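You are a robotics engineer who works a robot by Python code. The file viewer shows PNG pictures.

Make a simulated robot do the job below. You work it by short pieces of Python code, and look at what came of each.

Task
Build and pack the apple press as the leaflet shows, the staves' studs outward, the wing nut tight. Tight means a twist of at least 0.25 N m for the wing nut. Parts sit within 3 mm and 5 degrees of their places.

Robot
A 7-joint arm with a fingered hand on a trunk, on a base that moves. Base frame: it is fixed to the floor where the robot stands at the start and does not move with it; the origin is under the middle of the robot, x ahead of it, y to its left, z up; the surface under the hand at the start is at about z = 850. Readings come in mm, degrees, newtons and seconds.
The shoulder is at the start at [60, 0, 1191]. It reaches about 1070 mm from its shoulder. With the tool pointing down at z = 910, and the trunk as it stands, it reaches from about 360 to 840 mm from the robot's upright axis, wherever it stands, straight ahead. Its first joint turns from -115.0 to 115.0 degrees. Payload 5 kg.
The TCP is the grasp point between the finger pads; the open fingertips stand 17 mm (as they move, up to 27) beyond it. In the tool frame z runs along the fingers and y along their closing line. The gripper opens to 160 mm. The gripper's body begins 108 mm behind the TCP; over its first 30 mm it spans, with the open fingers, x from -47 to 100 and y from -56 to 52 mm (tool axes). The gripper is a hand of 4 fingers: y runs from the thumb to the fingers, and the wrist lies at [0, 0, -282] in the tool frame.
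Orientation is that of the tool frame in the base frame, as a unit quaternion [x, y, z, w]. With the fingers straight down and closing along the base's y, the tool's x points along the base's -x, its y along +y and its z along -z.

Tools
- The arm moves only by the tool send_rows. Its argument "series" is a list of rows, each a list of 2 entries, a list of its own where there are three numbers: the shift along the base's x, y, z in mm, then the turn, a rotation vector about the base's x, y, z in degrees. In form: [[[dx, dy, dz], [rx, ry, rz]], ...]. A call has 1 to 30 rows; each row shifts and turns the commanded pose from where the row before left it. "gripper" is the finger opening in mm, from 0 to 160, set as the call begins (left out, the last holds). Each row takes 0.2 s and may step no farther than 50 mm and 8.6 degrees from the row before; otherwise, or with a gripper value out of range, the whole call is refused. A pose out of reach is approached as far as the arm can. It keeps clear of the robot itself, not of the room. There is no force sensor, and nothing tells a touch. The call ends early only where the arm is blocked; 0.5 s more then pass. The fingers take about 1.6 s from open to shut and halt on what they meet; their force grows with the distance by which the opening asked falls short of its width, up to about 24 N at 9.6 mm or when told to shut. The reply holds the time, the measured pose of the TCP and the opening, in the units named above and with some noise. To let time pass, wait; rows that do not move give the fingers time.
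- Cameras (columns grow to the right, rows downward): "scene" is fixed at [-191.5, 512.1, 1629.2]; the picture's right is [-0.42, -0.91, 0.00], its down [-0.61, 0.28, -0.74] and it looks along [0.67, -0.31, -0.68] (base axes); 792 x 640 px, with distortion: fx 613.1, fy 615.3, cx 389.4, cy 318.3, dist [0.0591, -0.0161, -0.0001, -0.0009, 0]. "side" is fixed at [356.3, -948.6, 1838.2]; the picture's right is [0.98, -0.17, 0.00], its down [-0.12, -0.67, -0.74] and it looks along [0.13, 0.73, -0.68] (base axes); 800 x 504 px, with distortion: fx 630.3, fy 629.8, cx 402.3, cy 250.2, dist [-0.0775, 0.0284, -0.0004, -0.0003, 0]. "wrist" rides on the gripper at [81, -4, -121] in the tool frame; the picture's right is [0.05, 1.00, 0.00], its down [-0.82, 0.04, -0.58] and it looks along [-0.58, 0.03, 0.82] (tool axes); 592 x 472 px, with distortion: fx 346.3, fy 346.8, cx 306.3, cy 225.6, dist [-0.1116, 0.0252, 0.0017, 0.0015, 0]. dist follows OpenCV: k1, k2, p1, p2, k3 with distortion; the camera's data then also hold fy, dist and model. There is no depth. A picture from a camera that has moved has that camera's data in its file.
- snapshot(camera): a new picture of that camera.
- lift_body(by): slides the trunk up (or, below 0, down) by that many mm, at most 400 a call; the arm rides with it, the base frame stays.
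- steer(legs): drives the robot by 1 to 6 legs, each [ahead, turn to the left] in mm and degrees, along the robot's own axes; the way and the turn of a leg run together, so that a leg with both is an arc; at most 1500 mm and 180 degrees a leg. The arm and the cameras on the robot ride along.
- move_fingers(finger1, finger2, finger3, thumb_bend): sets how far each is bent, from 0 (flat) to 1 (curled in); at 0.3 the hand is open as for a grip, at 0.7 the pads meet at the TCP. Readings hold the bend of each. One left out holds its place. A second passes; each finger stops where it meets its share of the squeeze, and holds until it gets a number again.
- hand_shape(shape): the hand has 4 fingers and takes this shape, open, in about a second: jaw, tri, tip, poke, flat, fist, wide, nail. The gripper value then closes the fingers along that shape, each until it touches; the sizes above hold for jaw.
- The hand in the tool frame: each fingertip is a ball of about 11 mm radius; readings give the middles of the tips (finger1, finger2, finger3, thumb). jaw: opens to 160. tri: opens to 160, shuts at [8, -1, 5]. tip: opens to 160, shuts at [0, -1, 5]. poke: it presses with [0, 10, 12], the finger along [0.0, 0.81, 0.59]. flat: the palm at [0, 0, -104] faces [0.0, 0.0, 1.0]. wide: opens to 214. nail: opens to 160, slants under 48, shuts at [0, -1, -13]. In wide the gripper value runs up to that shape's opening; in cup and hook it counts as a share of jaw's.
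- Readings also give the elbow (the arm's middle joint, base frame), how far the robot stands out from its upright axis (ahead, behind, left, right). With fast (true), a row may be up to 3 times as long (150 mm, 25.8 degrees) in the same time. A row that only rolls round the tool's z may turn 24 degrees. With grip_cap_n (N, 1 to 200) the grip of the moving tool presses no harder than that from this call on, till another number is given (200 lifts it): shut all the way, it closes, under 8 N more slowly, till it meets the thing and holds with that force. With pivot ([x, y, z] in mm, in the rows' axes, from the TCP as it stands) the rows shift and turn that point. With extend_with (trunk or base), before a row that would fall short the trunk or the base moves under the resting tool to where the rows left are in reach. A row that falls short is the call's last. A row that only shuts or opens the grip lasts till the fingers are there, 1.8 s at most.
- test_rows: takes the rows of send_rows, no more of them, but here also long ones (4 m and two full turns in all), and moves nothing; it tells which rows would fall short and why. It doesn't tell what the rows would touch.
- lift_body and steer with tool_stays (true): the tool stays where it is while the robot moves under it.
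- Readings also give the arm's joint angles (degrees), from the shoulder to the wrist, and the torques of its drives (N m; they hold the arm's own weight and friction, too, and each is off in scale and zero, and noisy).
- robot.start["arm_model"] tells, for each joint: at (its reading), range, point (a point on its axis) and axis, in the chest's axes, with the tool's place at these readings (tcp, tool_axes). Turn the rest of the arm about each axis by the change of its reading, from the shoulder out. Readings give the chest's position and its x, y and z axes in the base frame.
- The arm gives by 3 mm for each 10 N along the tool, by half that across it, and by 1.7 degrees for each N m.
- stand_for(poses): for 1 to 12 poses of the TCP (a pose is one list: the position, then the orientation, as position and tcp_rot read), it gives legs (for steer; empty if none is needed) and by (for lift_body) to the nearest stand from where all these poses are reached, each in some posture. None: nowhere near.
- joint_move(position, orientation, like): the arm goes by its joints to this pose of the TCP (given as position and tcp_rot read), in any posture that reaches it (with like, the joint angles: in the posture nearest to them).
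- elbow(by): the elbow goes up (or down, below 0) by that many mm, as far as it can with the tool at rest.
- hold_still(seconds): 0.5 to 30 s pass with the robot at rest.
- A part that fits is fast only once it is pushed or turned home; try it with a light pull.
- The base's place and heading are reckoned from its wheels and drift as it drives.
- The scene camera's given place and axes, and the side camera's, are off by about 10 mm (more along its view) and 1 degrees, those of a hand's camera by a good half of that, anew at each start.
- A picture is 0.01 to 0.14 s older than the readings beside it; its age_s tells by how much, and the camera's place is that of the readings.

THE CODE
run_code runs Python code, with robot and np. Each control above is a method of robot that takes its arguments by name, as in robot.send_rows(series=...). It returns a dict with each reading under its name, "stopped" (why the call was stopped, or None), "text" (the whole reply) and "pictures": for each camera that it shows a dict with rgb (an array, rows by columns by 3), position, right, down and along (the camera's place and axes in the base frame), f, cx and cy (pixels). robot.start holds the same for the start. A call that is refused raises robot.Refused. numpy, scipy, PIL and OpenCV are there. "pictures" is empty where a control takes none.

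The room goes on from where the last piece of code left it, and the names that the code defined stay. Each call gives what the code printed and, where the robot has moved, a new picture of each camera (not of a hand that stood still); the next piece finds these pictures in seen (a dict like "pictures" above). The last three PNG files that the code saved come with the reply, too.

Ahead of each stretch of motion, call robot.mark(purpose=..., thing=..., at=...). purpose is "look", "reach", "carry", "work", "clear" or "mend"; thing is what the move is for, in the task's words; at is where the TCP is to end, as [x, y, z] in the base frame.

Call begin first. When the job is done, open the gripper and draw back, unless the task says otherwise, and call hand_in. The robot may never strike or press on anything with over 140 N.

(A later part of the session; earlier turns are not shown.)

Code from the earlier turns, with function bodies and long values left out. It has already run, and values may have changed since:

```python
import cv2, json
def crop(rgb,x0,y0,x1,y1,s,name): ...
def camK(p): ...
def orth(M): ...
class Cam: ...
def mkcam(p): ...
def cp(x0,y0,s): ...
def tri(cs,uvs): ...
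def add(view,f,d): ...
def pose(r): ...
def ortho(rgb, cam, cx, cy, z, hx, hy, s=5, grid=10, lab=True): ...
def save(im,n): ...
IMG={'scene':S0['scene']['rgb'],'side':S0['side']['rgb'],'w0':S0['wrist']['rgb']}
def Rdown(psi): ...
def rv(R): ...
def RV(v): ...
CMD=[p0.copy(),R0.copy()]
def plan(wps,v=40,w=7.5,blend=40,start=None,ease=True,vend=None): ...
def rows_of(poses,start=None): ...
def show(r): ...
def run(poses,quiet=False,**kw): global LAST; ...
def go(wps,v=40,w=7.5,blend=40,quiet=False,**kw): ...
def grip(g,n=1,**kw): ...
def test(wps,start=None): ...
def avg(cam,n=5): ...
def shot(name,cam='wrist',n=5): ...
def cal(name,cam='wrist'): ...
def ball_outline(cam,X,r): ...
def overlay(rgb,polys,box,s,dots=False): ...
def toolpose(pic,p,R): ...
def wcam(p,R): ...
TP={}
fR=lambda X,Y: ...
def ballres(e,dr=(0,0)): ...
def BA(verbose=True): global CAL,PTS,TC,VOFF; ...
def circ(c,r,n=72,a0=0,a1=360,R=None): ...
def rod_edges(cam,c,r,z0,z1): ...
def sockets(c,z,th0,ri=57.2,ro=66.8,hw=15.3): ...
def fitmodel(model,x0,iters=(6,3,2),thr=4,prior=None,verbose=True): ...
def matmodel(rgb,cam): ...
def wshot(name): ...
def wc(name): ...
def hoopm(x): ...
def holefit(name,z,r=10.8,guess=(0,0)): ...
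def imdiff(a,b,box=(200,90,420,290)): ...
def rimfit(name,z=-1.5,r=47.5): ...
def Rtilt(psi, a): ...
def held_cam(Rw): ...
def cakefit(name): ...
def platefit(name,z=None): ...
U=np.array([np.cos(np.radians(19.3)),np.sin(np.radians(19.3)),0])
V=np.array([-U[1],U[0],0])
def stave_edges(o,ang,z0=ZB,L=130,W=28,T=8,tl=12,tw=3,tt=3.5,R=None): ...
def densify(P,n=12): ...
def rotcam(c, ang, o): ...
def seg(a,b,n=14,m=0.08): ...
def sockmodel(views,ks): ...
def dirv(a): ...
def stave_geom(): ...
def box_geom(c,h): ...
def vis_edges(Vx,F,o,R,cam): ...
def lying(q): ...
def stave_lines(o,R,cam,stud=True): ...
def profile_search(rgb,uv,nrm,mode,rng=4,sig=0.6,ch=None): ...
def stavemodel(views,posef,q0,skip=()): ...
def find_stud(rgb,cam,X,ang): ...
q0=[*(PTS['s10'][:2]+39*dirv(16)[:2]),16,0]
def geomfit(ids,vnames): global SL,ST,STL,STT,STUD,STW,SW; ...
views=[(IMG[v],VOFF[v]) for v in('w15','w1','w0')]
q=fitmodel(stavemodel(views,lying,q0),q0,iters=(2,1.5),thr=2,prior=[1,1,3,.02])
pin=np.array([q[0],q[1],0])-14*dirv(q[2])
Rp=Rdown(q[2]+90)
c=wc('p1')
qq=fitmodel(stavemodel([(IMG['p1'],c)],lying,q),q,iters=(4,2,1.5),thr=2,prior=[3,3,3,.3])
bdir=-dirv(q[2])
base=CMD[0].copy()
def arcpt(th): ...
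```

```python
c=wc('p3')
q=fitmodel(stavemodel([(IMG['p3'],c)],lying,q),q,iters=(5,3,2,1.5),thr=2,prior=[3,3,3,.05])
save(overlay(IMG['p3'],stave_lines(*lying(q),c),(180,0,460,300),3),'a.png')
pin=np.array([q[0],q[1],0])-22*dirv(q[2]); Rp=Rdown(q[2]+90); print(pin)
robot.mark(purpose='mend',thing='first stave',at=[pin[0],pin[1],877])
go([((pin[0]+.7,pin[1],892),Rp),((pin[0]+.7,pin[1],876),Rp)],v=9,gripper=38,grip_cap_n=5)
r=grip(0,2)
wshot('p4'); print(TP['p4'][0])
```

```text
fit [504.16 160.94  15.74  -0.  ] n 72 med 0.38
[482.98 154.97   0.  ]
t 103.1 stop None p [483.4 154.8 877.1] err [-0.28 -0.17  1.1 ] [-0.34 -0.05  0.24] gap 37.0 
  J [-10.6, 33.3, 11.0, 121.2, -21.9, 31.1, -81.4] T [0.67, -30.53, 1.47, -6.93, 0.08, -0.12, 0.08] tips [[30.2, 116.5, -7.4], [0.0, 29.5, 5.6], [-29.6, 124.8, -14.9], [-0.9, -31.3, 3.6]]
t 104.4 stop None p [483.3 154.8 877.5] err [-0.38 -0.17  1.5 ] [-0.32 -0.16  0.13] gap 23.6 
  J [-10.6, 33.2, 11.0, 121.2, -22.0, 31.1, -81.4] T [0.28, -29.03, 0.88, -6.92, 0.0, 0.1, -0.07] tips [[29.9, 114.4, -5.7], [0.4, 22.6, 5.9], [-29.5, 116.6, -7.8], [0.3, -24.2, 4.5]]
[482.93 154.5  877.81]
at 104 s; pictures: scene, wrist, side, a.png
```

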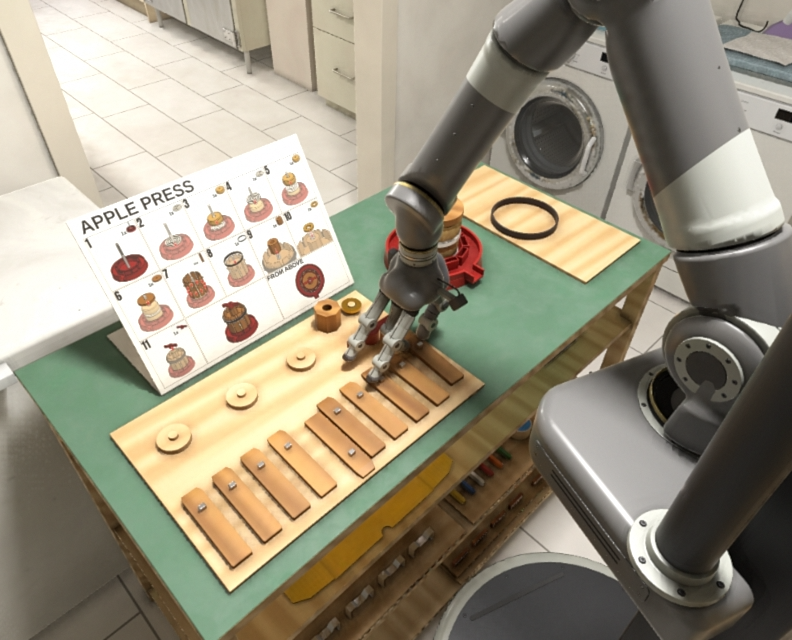

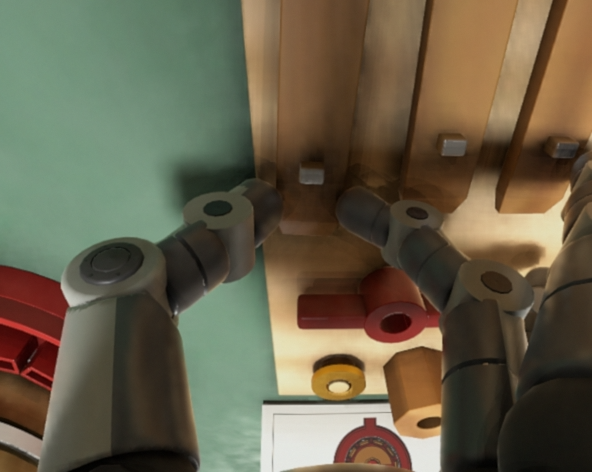

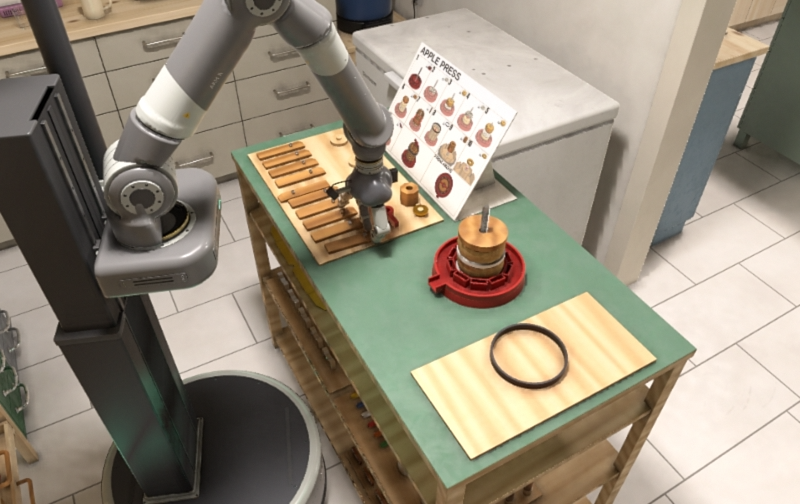

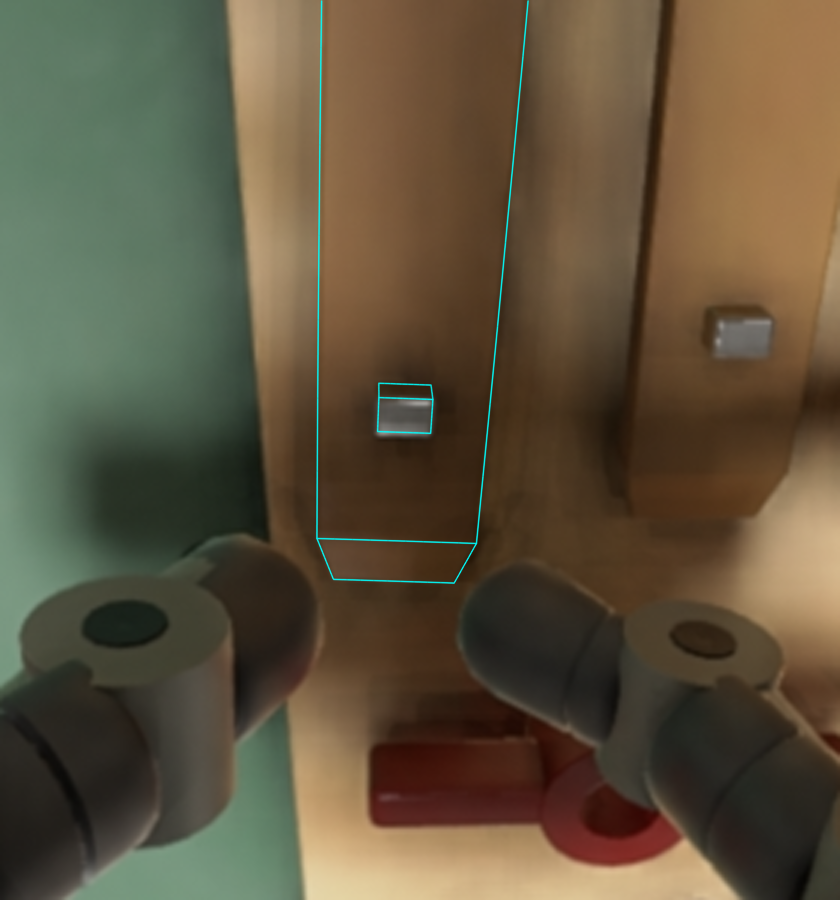

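```python
robot.mark(purpose='carry',thing='first stave',at=[pin[0]-7,pin[1]-2,915])
bdir=-dirv(q[2]); base=CMD[0].copy(); LP=112
def arcpt(th): return base+bdir*LP*(1-np.cos(np.radians(th)))+np.array([0,0,LP*np.sin(np.radians(th))])
run([(arcpt(t),Rp) for t in (1,3,6,10,14,18,20)])
wshot('p5'); shot('sd','side',2); shot('sc','scene',2)
save(np.hstack([overlay(IMG['sd'],[],(290,170,430,280),6),overlay(IMG['sc'],[],(350,290,490,400),6)]),'a.png')
```

```text
t 106.3 stop None p [475.3 152.9 915.4] err [-1.88 -0.24  1.09] [-0.32 -0.16  0.24] gap 0.3 
  J [-10.1, 27.6, 11.7, 122.7, -20.2, 35.6, -84.9] T [-0.12, -27.22, 1.32, -9.04, 0.09, 0.1, -0.06] tips [[30.3, 124.2, -14.0], [-0.3, 9.3, 7.0], [-29.7, 124.9, -15.6], [-0.7, -11.0, 4.1]]
at 106 s; pictures: scene, wrist, side, a.png
```

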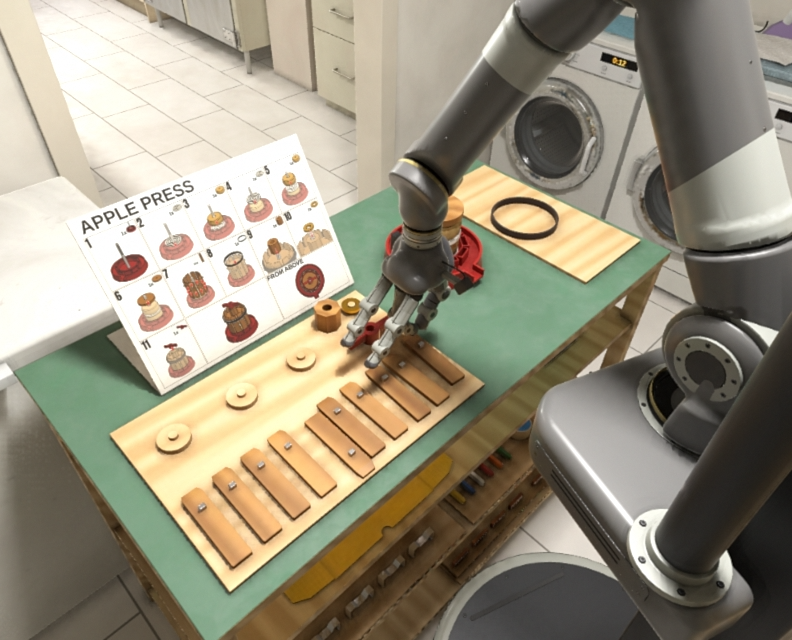

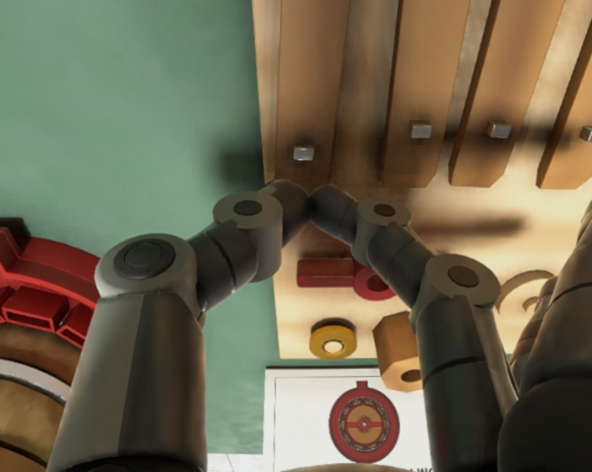

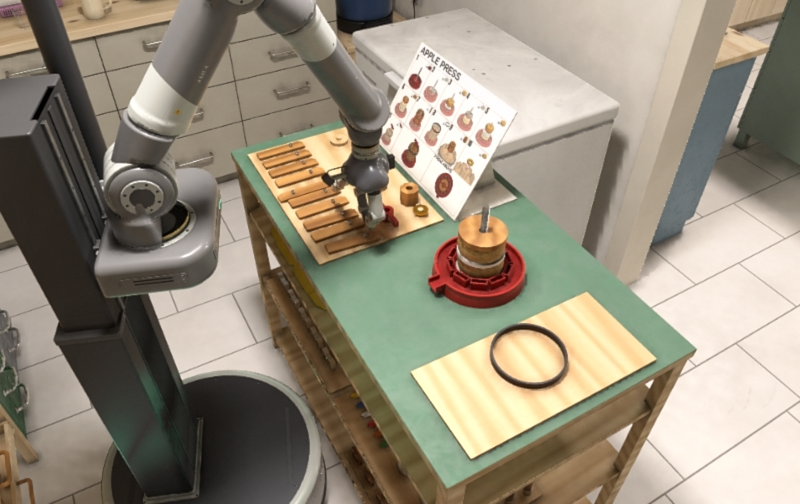

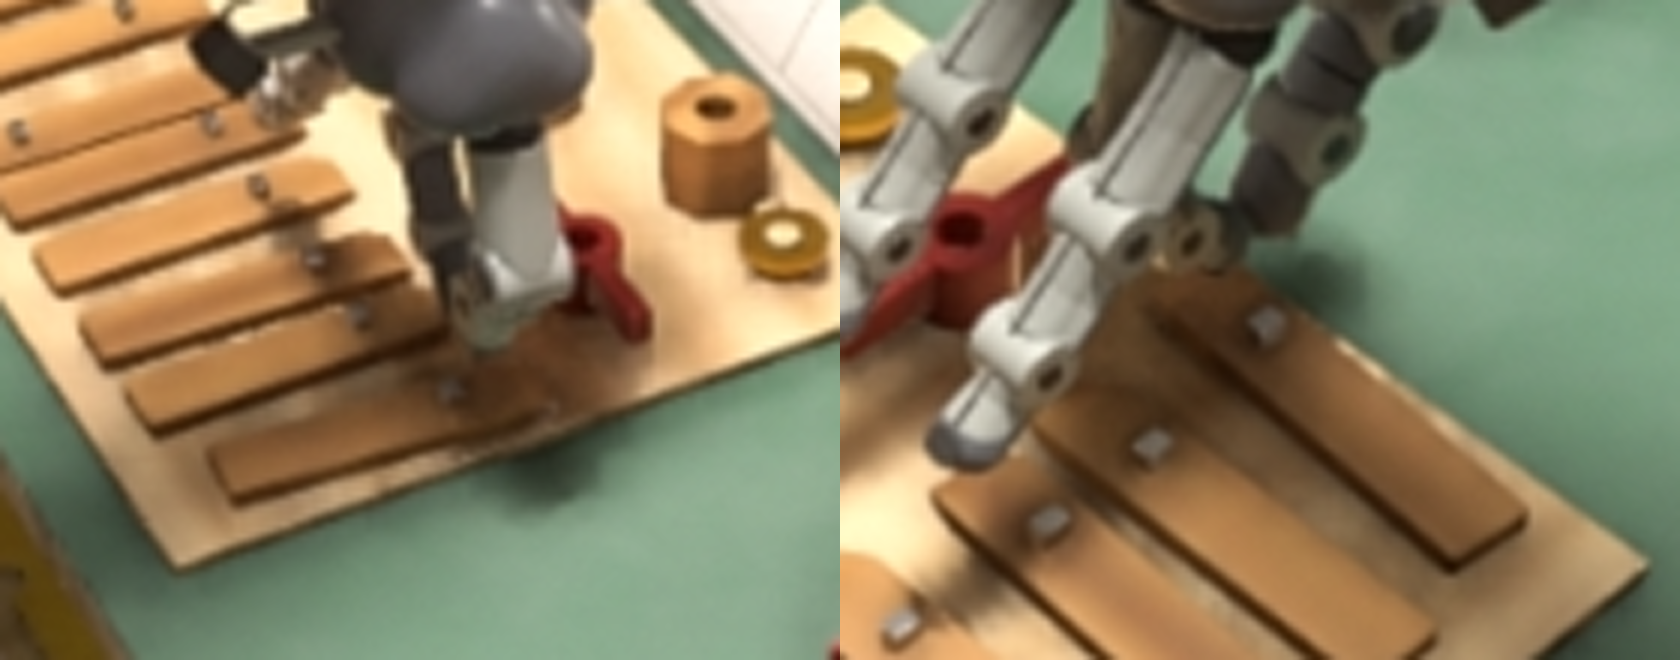

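```python
robot.mark(purpose='mend',thing='first stave',at=[pin[0],pin[1],870])
LAST=robot.hand_shape(shape='nail'); show(LAST)
r=grip(40,8,grip_cap_n=200); print(r['bend'])
wshot('p6'); shot('sd','side',3); shot('sc','scene',3)
save(np.hstack([overlay(IMG['sd'],[],(310,150,430,270),7),overlay(IMG['sc'],[],(330,270,470,390),7)]),'a.png')
save(overlay(IMG['p6'],[],(100,100,520,400),3.5),'b.png')
```

```text
t 107.2 stop None p [475.2 152.9 915.4] err [-1.98 -0.24  1.09] [-0.32 -0.16  0.24] gap 159.6 
  J [-10.1, 27.6, 11.7, 122.7, -20.2, 35.6, -84.9] T [-0.75, -28.25, 0.49, -8.33, 0.06, -0.07, -0.07] tips [[30.5, 120.9, -10.9], [-0.2, 86.7, 8.2], [-29.7, 124.9, -15.6], [-0.4, -83.8, 7.9]]
t 111.6 stop None p [475.2 152.9 915.4] err [-1.98 -0.24  1.09] [-0.32 -0.16  0.24] gap 39.0 
  J [-10.1, 27.6, 11.7, 122.7, -20.2, 35.6, -84.9] T [-0.79, -27.4, 0.99, -7.79, 0.02, 0.0, -0.05] tips [[29.8, 124.4, -15.0], [-1.0, 30.3, -11.7], [-30.9, 121.3, -11.3], [0.5, -33.0, -14.2]]
[0.02, 0.64, 0.03, 0.5]
at 112 s; pictures: scene, wrist, side, a.png, b.png
```

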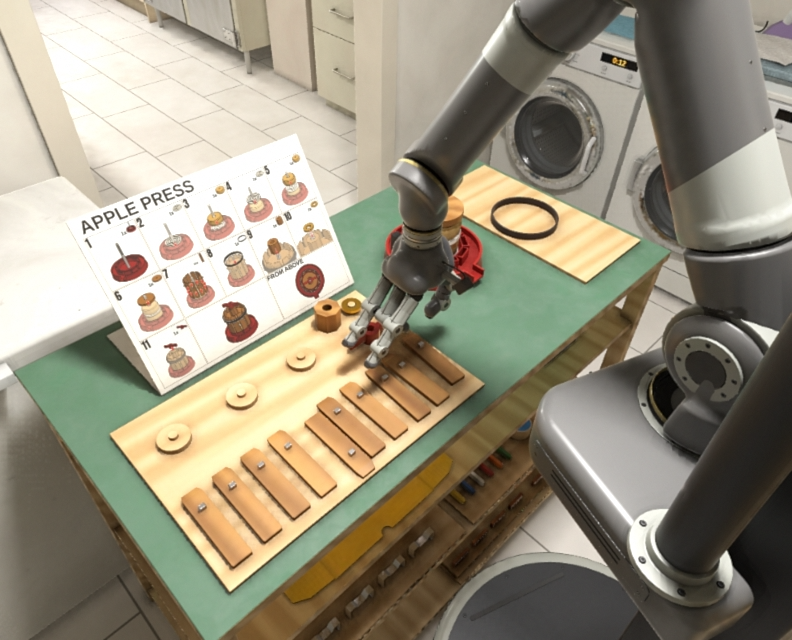

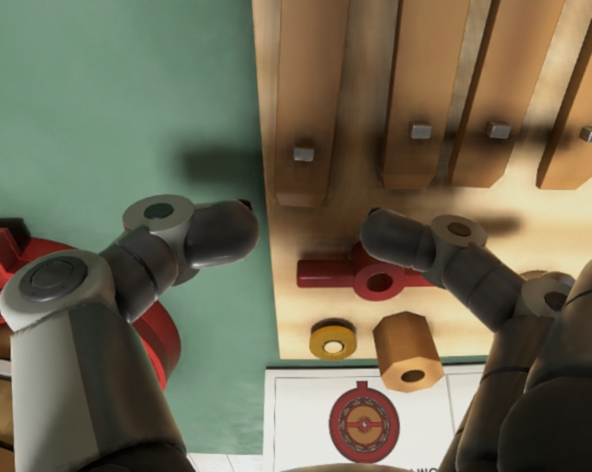

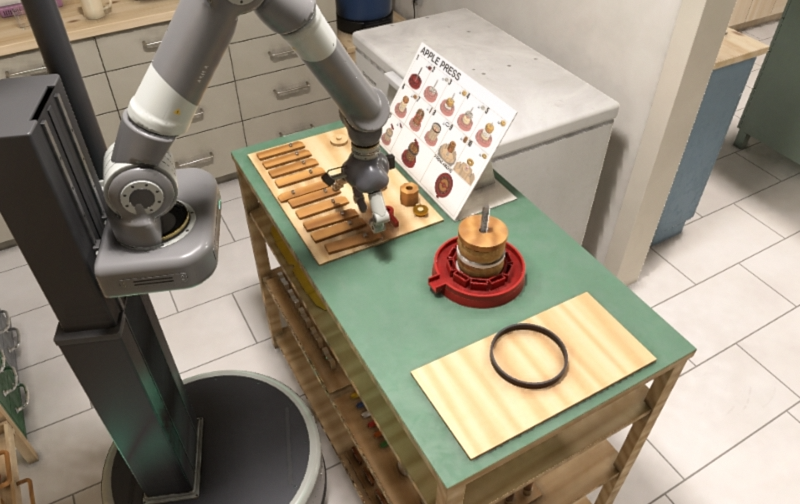

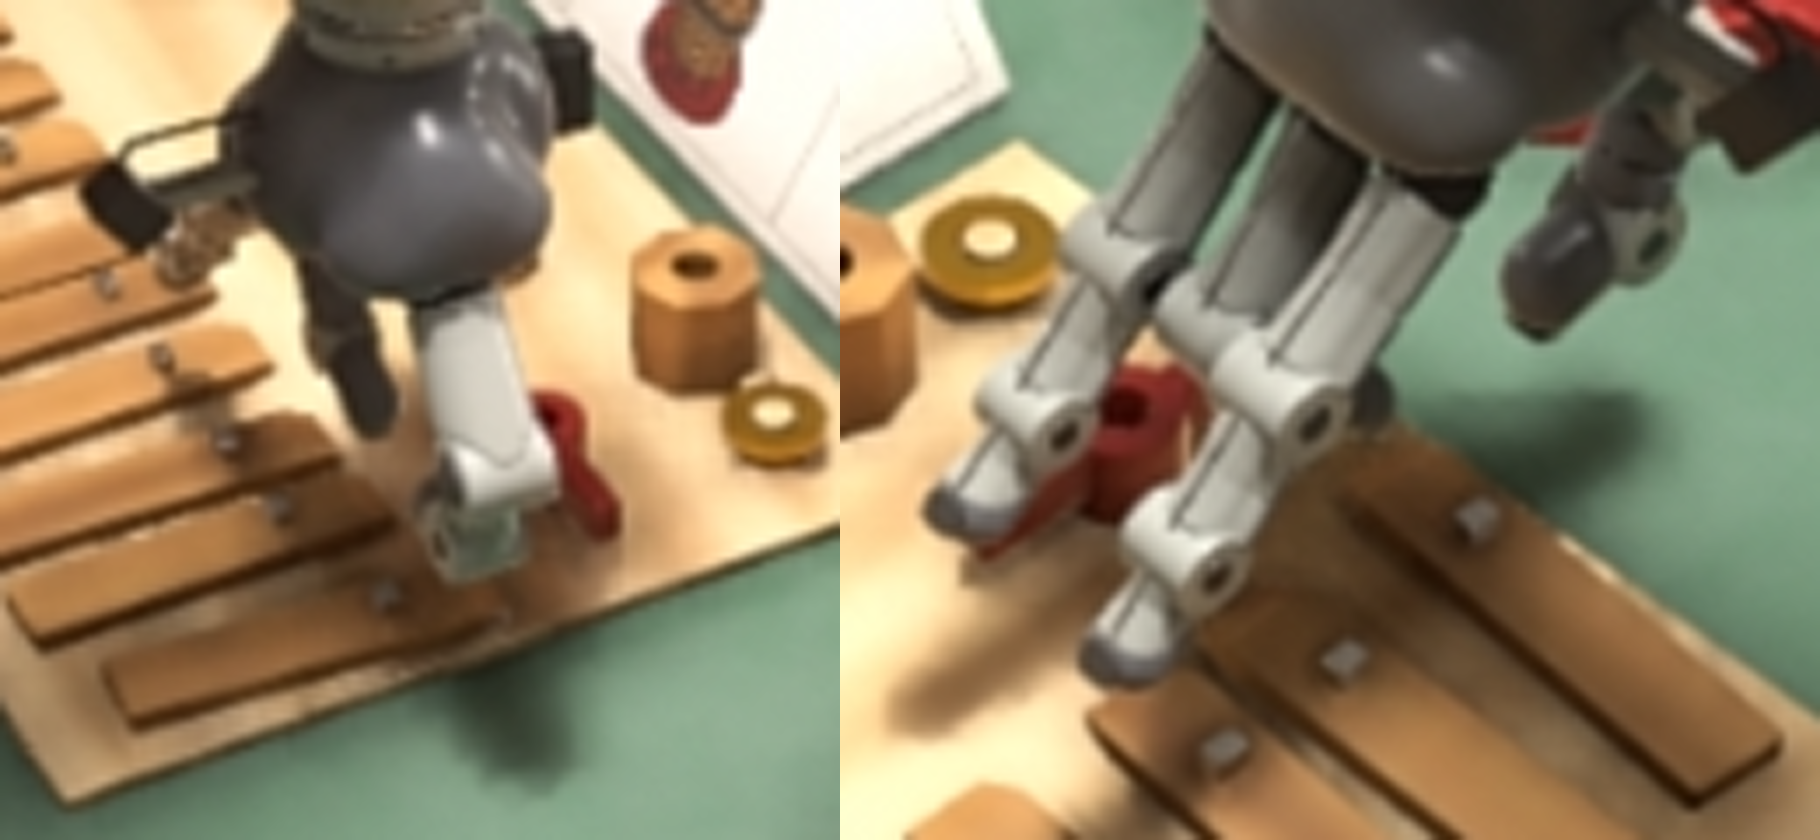

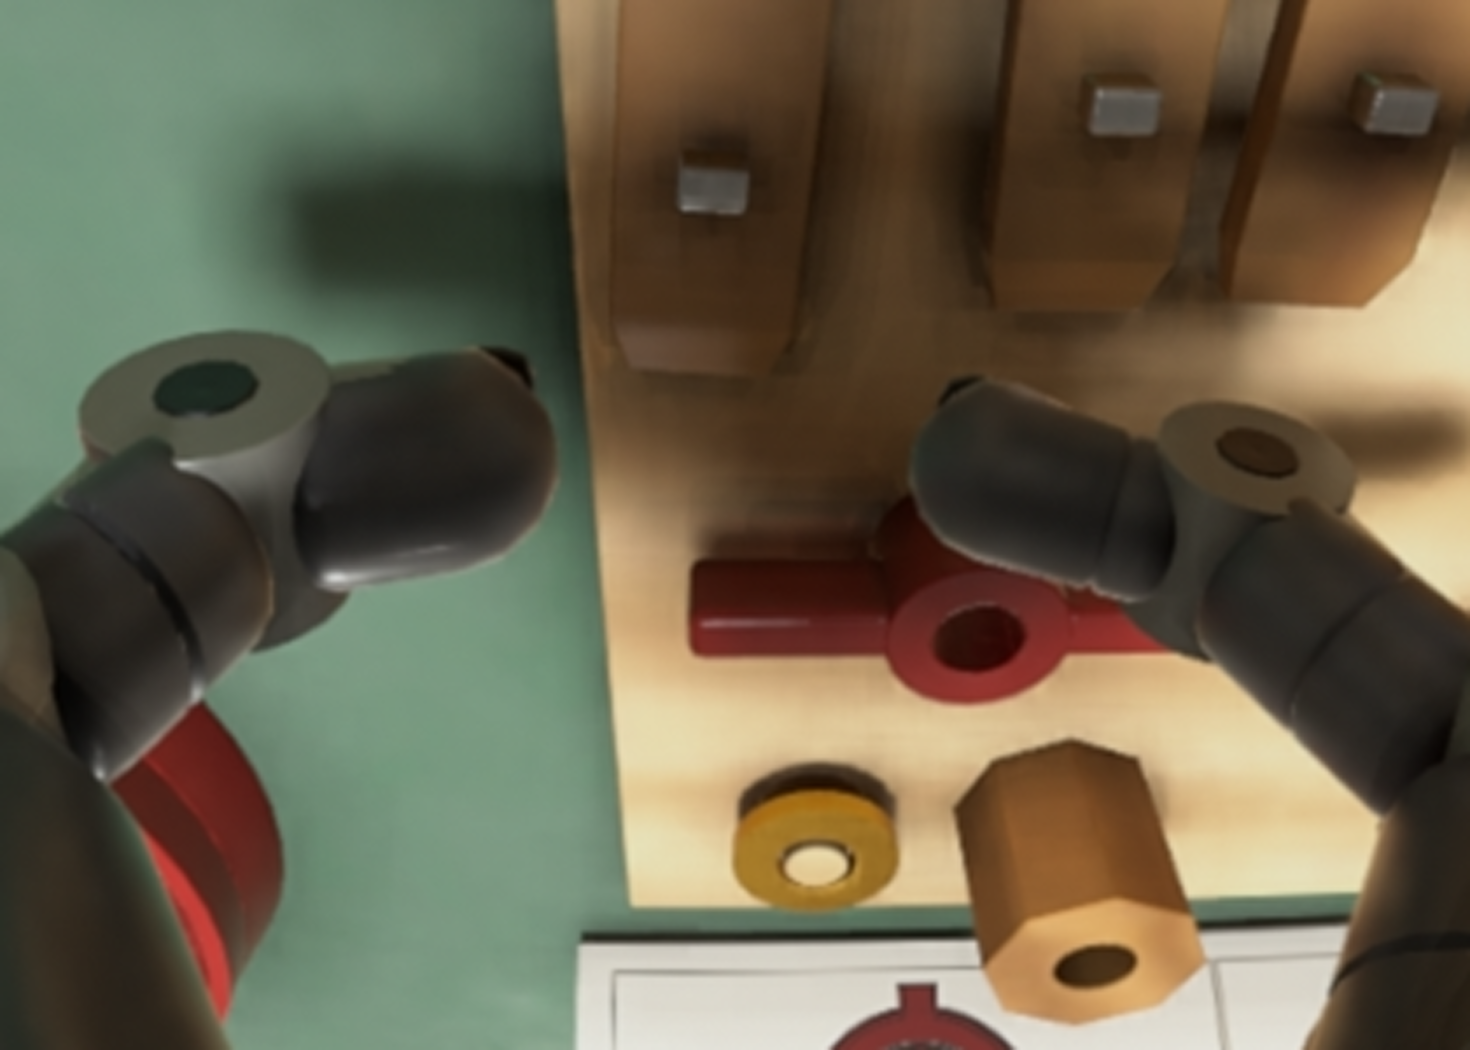

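```python
def onx(uv,x):
    v=TC.ray(uv)[0]; return TC.t+v*(x-TC.t[0])/v[0]
f=cp(100,100,3.5)
print('nail shape, gap 39')
for n,xy,x in [('f DIP',(1257,452),11),('t DIP',(207,389),13),('f nail a',(955,380),5),('f nail b',(940,400),0),('t nail a',(522,352),6),('t nail b',(533,385),0),('t nail c',(480,347),6)]:
    print(n,onx(f(*xy),x),onx(f(*xy),x+3))
print('t PIP',onx((47,279),14),'f PIP',onx((565,298),11))
print('tip shape, gap 21'); f=cp(180,0,3)
for n,xy,x in [('f DIP',(702,638),11),('t DIP',(125,623),13),('t nail',(195,545),6)]:
    print(n,onx(f(*xy),x))
print('t PIP',onx((108,262),14),'f PIP',onx((494,282),11))
def sideview(name,x,s=9):
    ys=-85+(np.arange(170*s)+.5)/s; zs=-45+(np.arange(75*s)+.5)/s
    Z,Y=np.meshgrid(zs,ys,indexing='ij'); uv=TC.proj(np.c_[np.full(Y.size,x),Y.ravel(),Z.ravel()]).reshape(Y.shape+(2,)).astype(np.float32)
    im=cv2.remap(np.clip(IMG[name].astype(np.float32)*1.8,0,255).astype(np.uint8),uv[...,0],uv[...,1],cv2.INTER_CUBIC)
    for y in range(-80,81,10):
        for z in range(-40,31,10): cv2.circle(im,(int((y+85)*s),int((z+45)*s)),2,(0,255,255) if (y or z) else (255,0,0),-1)
    return im
save(np.vstack([sideview('p6',5),sideview('p3',5)]),'a.png')
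```

```text
nail shape, gap 39
f DIP [ 11.    53.88 -20.89] [ 14.    51.27 -25.26]
t DIP [ 13.   -55.03 -20.37] [ 16.   -52.89 -24.89]
f nail a [ 5.   25.91  0.28] [ 8.   24.62 -4.58]
f nail b [ 0.   25.37  3.5 ] [ 3.   24.18 -1.18]
t nail a [  6.   -25.82   0.72] [  9.   -25.05  -4.22]
t nail b [  0.   -24.99   2.94] [  3.   -24.31  -1.71]
t nail c [  6.   -30.93   1.48] [  9.   -29.96  -3.49]
t PIP [ 14.  -74.  -57.6] f PIP [ 11.    75.35 -55.03]
tip shape, gap 21
f DIP [ 11.    39.27 -11.03]
t DIP [ 13.   -33.26 -16.52]
t nail [  6.   -29.86  17.03]
t PIP [ 14.   -59.96 -49.46] f PIP [ 11.    54.88 -48.68]
at 112 s; pictures: a.png
```

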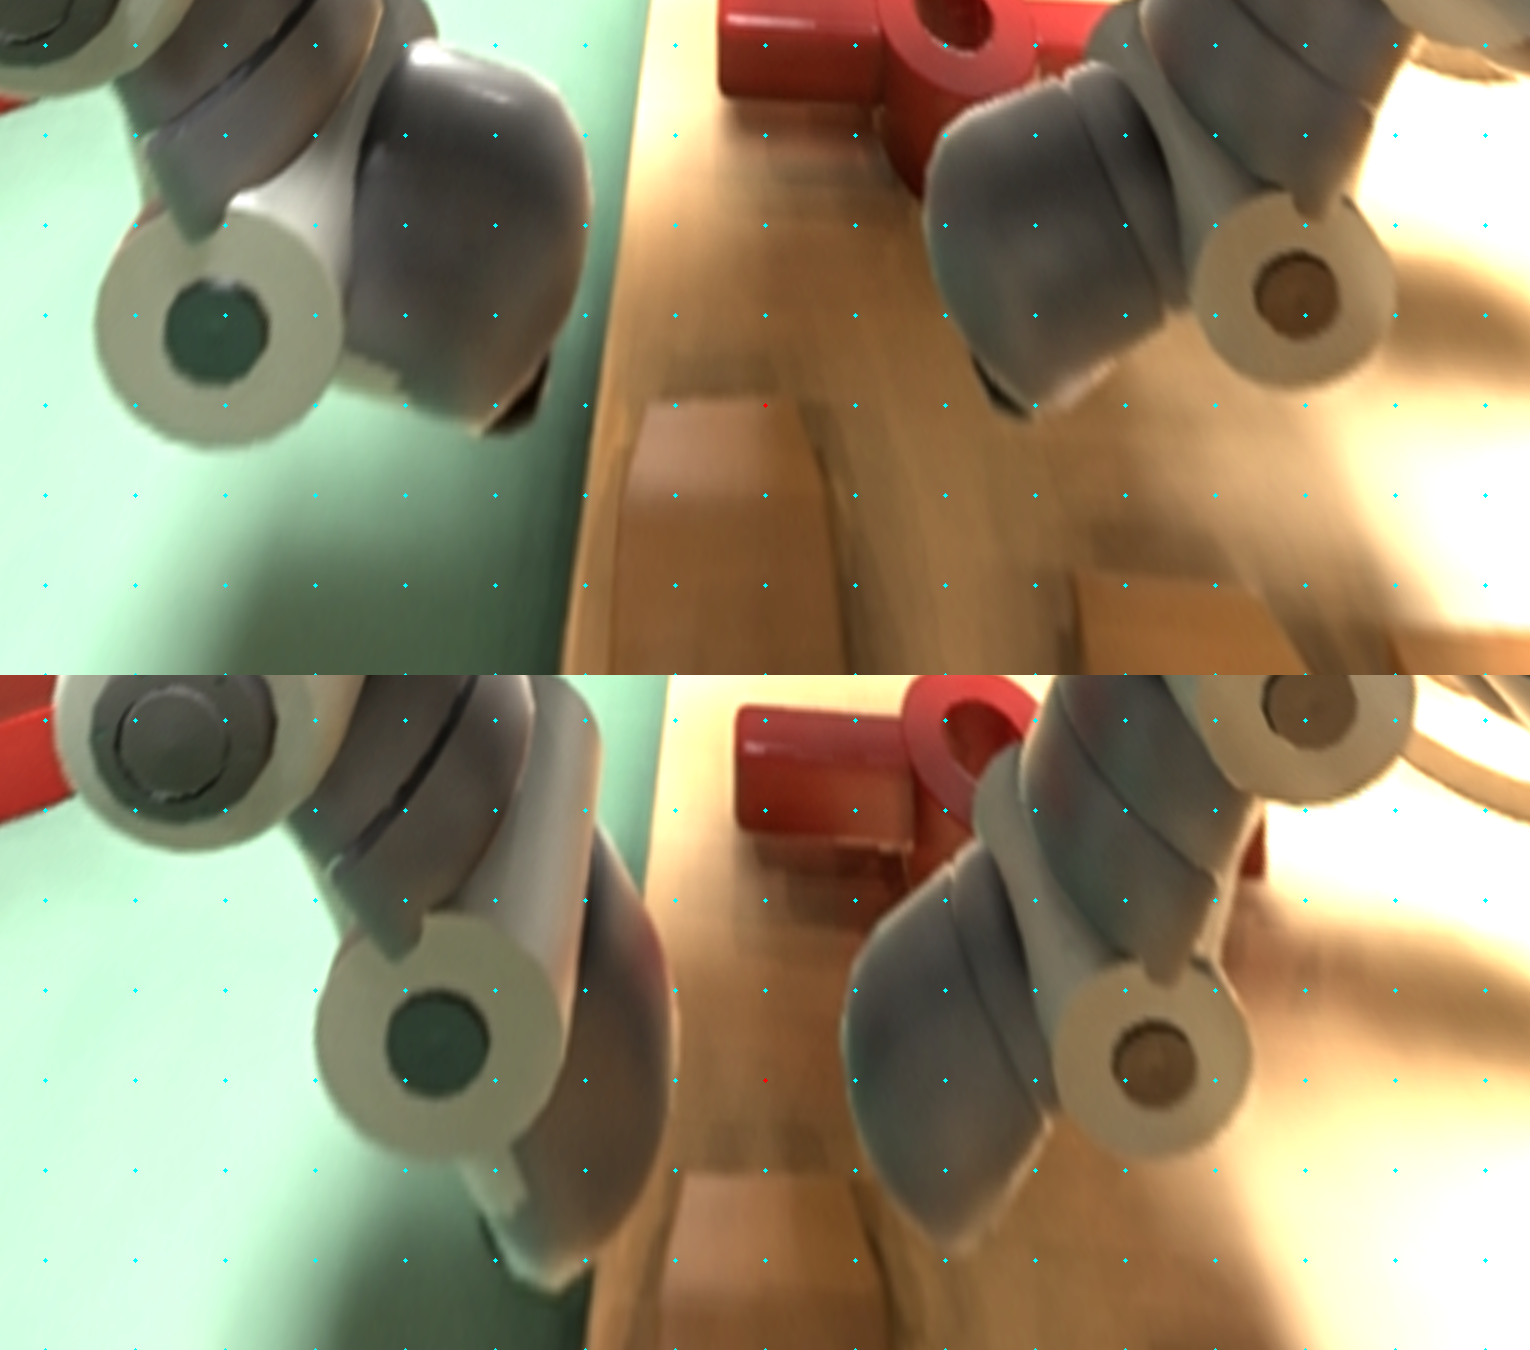

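```python
c=wc('p6'); STV={}
def fitlying(i,name,q0=None,show_=False,rng=(4,2.5,1.5)):
    c=wc(name)
    if q0 is None: q0=STV[i]
    o,R=lying(q0); X=o+R@np.array([38.4,0,16]); Y,mx=find_stud(IMG[name],c,X,q0[2])
    q0=np.array(q0,float)
    if mx>0.7: q0[:2]+=(Y-X)[:2]
    best=None
    for da in (0,-3,3,-6,6):
        q1=q0.copy(); q1[2]+=da; q1[:2]+=38.4*(dirv(q1[2])-dirv(q0[2]))[:2]
        f=stavemodel([(IMG[name],c)],lying,q1)
        q2=fitmodel(f,q1,iters=rng,thr=2,prior=[2,2,5,.02],verbose=False)
        sc=0
        for rgb,cam,P,mode in f(q2):
            uv=cam.proj(P); t=np.gradient(uv,axis=0); t/=np.linalg.norm(t,axis=1)[:,None]+1e-9
            m,qq,ok=profile_search(rgb,uv,np.c_[t[:,1],-t[:,0]],mode,0.8); sc+=np.minimum(qq,12)[ok].sum()
        if best is None or sc>best[0]: best=(sc,q2)
    print('stave',i,best[1],'stud',round(mx,2),'score',round(best[0])); return best[1]
for i in range(1,10):
    a=19.35 if i!=5 else 199.35
    STV[i]=np.array([*(PTS['s%d'%i][:2]+38.4*dirv(a)[:2]),a,0])
STV[10]=fitlying(10,'p6',q); STV[9]=fitlying(9,'p6'); STV[8]=fitlying(8,'p6')
save(overlay(IMG['p6'],sum([stave_lines(*lying(STV[i]),c) for i in(8,9,10)],[]),(250,0,592,230),4),'a.png')
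for i in STV:
    o,R=lying(STV[i]); print(i,[np.round([(o+R@[a,0,0])@U,(o+R@[a,0,0])@V],1).tolist() for a in(0,67,134)])
print('board right edge v',PTS['b1NR']@V,PTS['b1FR']@V,'near edge u',PTS['b1NR']@U, 'nut',PTS['nut']@U,PTS['nut']@V)
```

```text
stave 10 [505.08 155.97  14.58  -0.  ] stud 0.83 score 670
stave 9 [473.25 210.61  19.32   0.  ] stud 0.87 score 863
stave 8 [459.13 247.39  16.8    0.  ] stud 0.85 score 1043
1 [[516.3, 426.1], [449.3, 426.1], [382.3, 426.0]]
2 [[516.2, 378.0], [449.2, 378.0], [382.2, 377.9]]
3 [[516.1, 330.0], [449.1, 329.9], [382.1, 329.9]]
4 [[516.1, 281.8], [449.1, 281.8], [382.1, 281.7]]
5 [[365.8, 220.1], [432.8, 220.2], [499.8, 220.3]]
6 [[516.0, 186.0], [449.0, 186.0], [382.0, 185.9]]
7 [[516.0, 138.3], [449.0, 138.2], [382.0, 138.1]]
8 [[515.1, 81.7], [448.2, 84.7], [381.2, 87.6]]
9 [[516.3, 42.4], [449.3, 42.3], [382.3, 42.3]]
10 [[528.2, -19.7], [461.5, -14.2], [394.7, -8.7]]
board right edge v -39.12857169443724 -39.53515011817594 near edge u 361.85615428636925 nut 570.9445519982974 30.588006904584773
at 112 s; pictures: a.png
```

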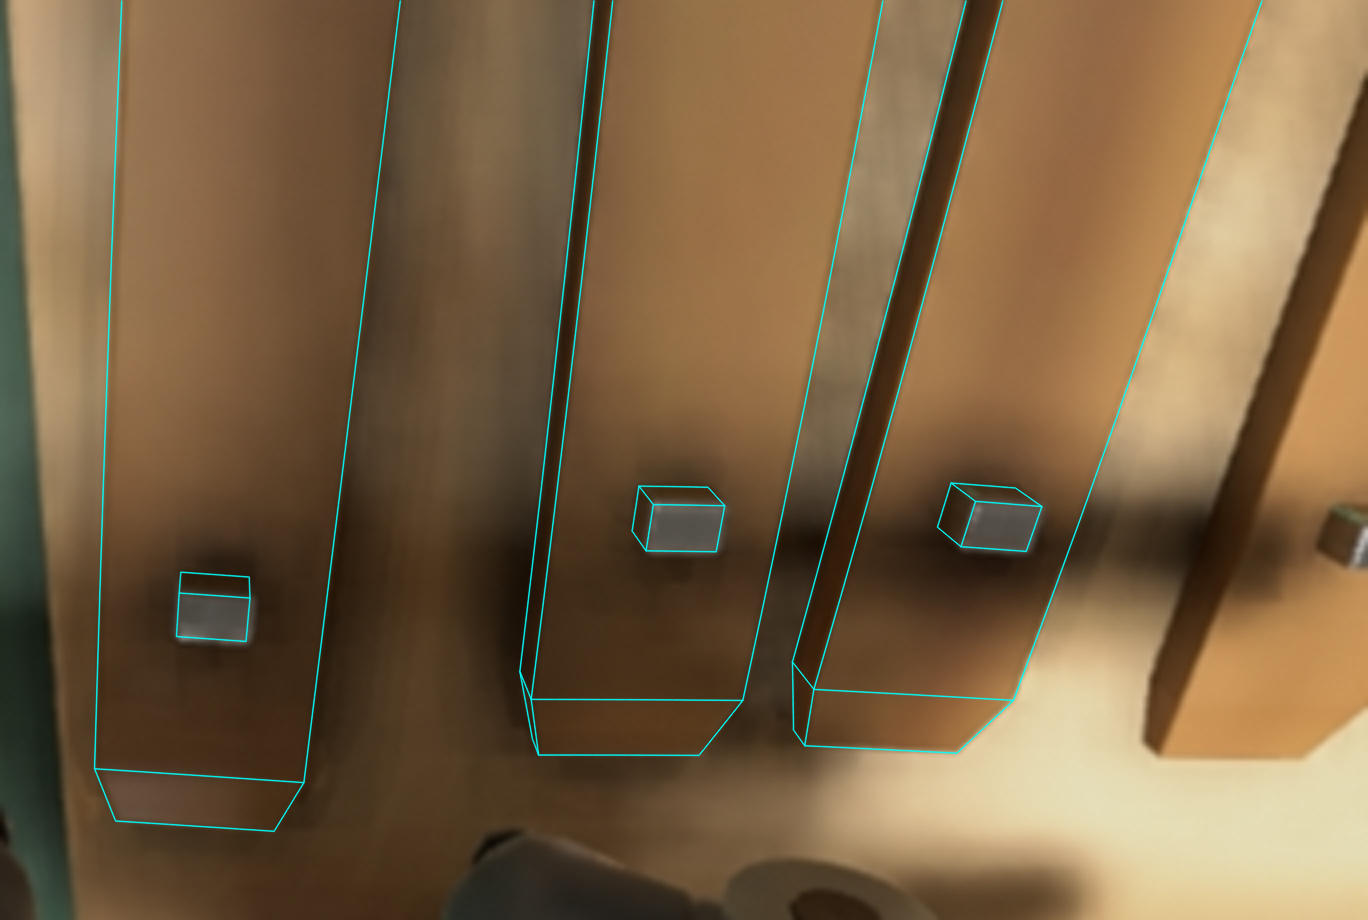

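```python
q=STV[10]; o,Rs=lying(q); Rp=Rdown(q[2]-90); yh=Rp[:,1]
pin=o+Rs@[64,0,0]; print(pin,yh)
robot.mark(purpose='mend',thing='first stave',at=[pin[0],pin[1],858])
h=pin+3.5*yh
go([((460,146,918),Rdown(15)),((h[0],h[1],905),Rp),((h[0],h[1],880),Rp)],w=8.4,blend=15)
wshot('p7'); print(TP['p7'][0]); qq=fitlying(10,'p7')
save(overlay(IMG['p7'],stave_lines(*lying(qq),wc('p7')),(100,0,520,400),3),'a.png')
```

```text
[443.14 139.86 856.7 ] [ 0.25 -0.97  0.  ]
t 116.8 stop None p [441.9 136.4 879.8] err [-2.12 -0.07 -0.2 ] [-0.14  0.21 -0.1 ] gap 39.0 
  J [-45.3, 32.2, -28.6, 128.8, 26.9, 30.8, 56.3] T [0.0, -26.91, -3.87, -5.74, 0.1, -0.2, -0.09] tips [[29.8, 124.4, -15.0], [-1.0, 30.3, -11.7], [-30.9, 121.3, -11.3], [0.5, -33.0, -14.2]]
[442.65 135.99 880.08]
stave 10 [502.81 155.98  14.33  -0.01] stud 0.8 score 681
at 117 s; pictures: scene, wrist, side, a.png
```

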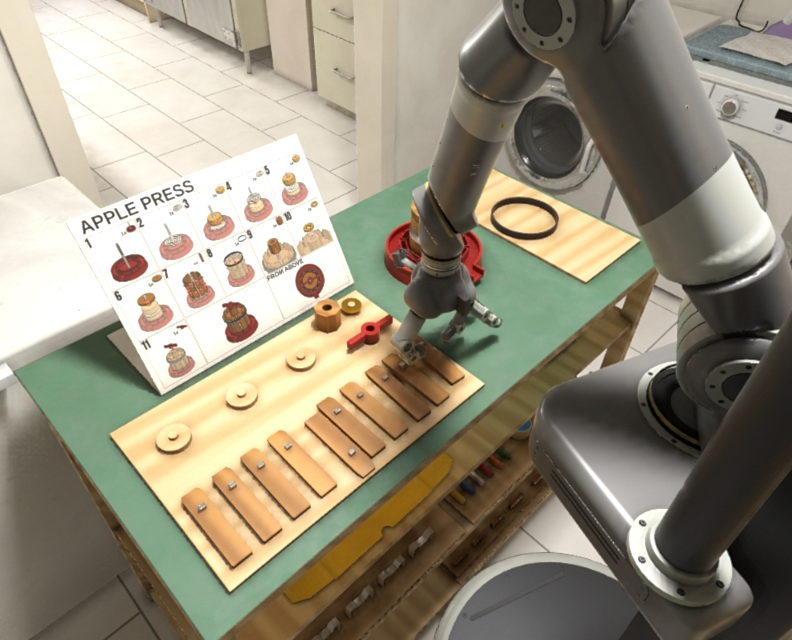

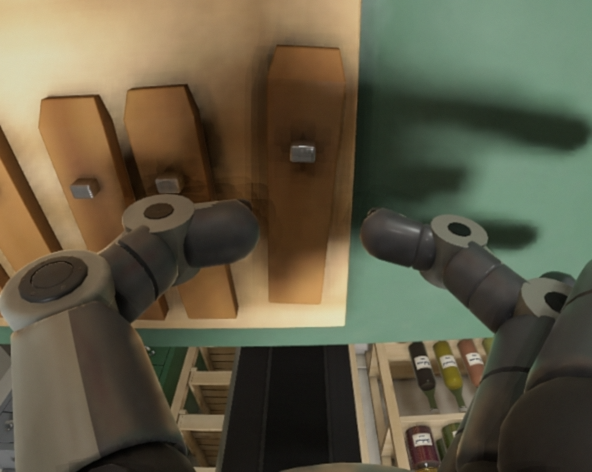

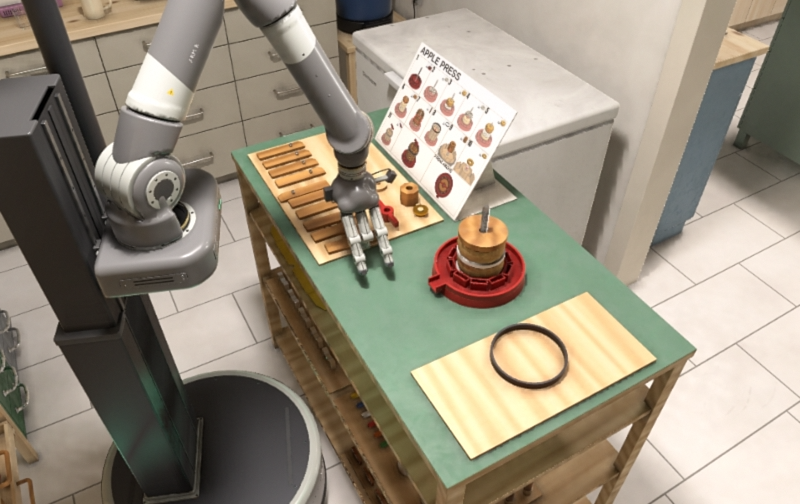

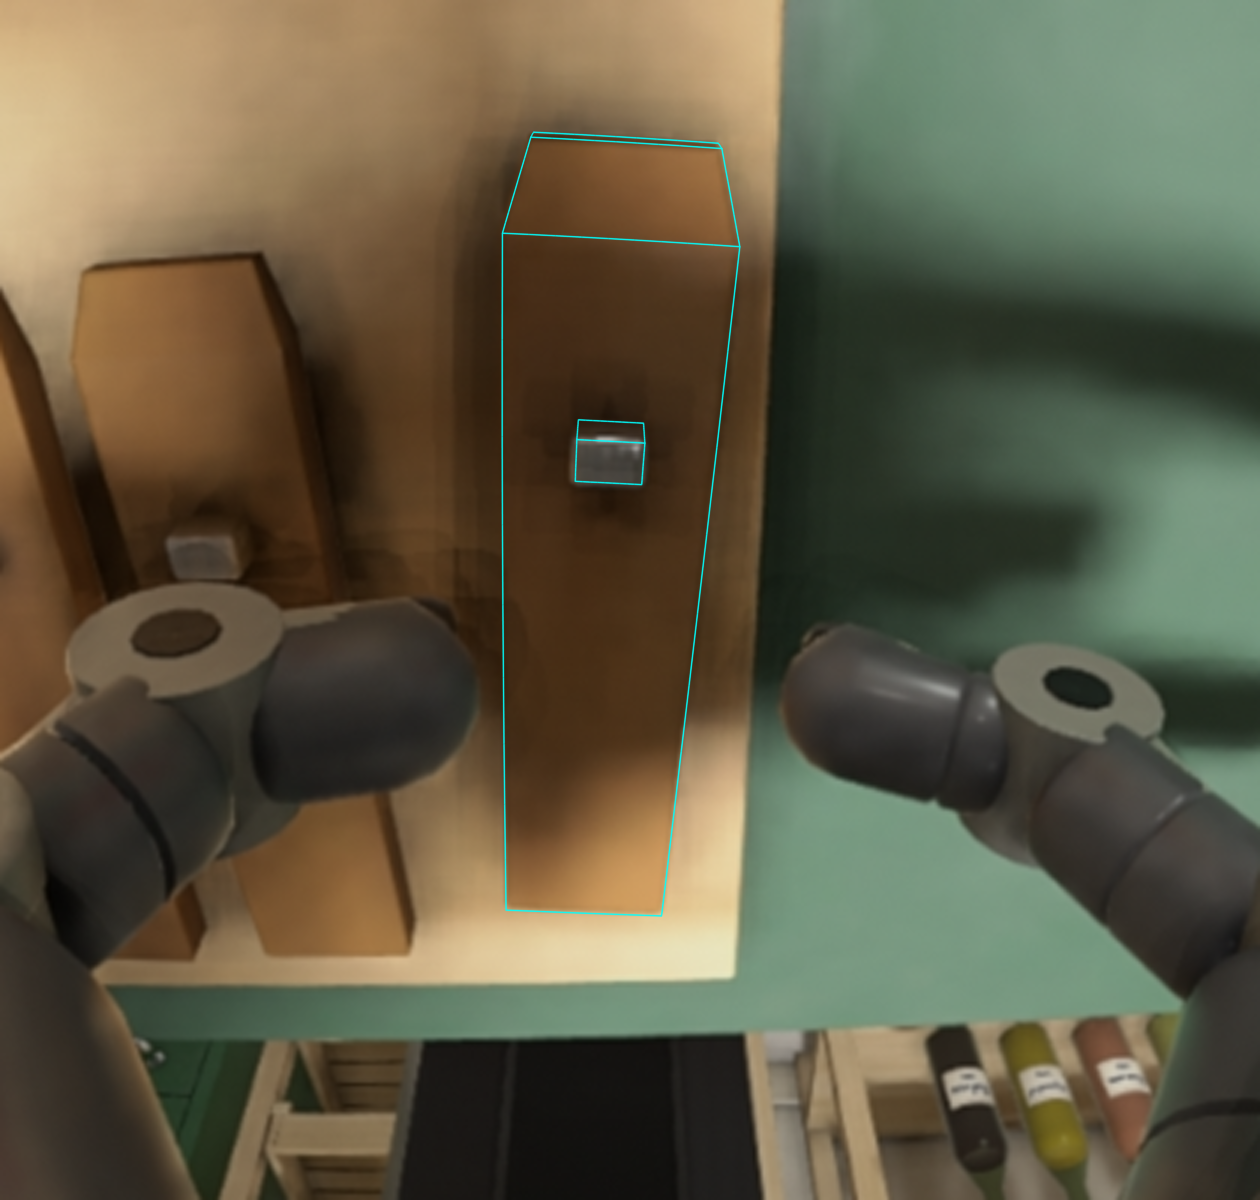

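```python
h=CMD[0].copy(); h[2]=0; Z=np.array([0,0,1.])
run([(h+Z*z+yh*d,Rp) for d,z in [(0,875),(0,869),(0.5,864.5),(3,862.5),(7,861),(11,859.5),(14,858.5),(14.5,858)]])
wshot('p8'); print(TP['p8'][0])
r=grip(0,2,grip_cap_n=5)
wshot('p9'); print(TP['p9'][0])
save(np.vstack([overlay(IMG[g],[],(130,130,500,300),4) for g in('p8','p9')]),'a.png')
```

```text
t 118.5 stop None p [446.3 122.3 859.5] err [-1.37 -0.14  1.5 ] [0.   0.   0.13] gap 39.2 
  J [-40.3, 34.6, -25.2, 128.8, 30.4, 27.5, 52.5] T [-0.55, -26.11, -4.08, -4.99, -0.03, -0.27, -0.14] tips [[29.8, 124.4, -15.0], [-1.0, 30.3, -11.7], [-30.9, 121.3, -11.3], [-0.5, -32.2, -13.8]]
[446.63 121.94 859.68]
t 120.2 stop None p [446.3 122.1 859.9] err [-1.37 -0.34  1.9 ] [0.   0.   0.01] gap 23.6 
  J [-40.4, 34.6, -25.3, 128.8, 30.3, 27.5, 52.6] T [-0.77, -27.11, -3.37, -4.86, -0.03, 0.09, -0.02] tips [[29.7, 110.0, -3.0], [-0.1, 20.1, -12.1], [-31.2, 106.3, -0.5], [-0.1, -26.1, -13.7]]
[446.64 121.78 860.08]
at 120 s; pictures: scene, wrist, side, a.png
```

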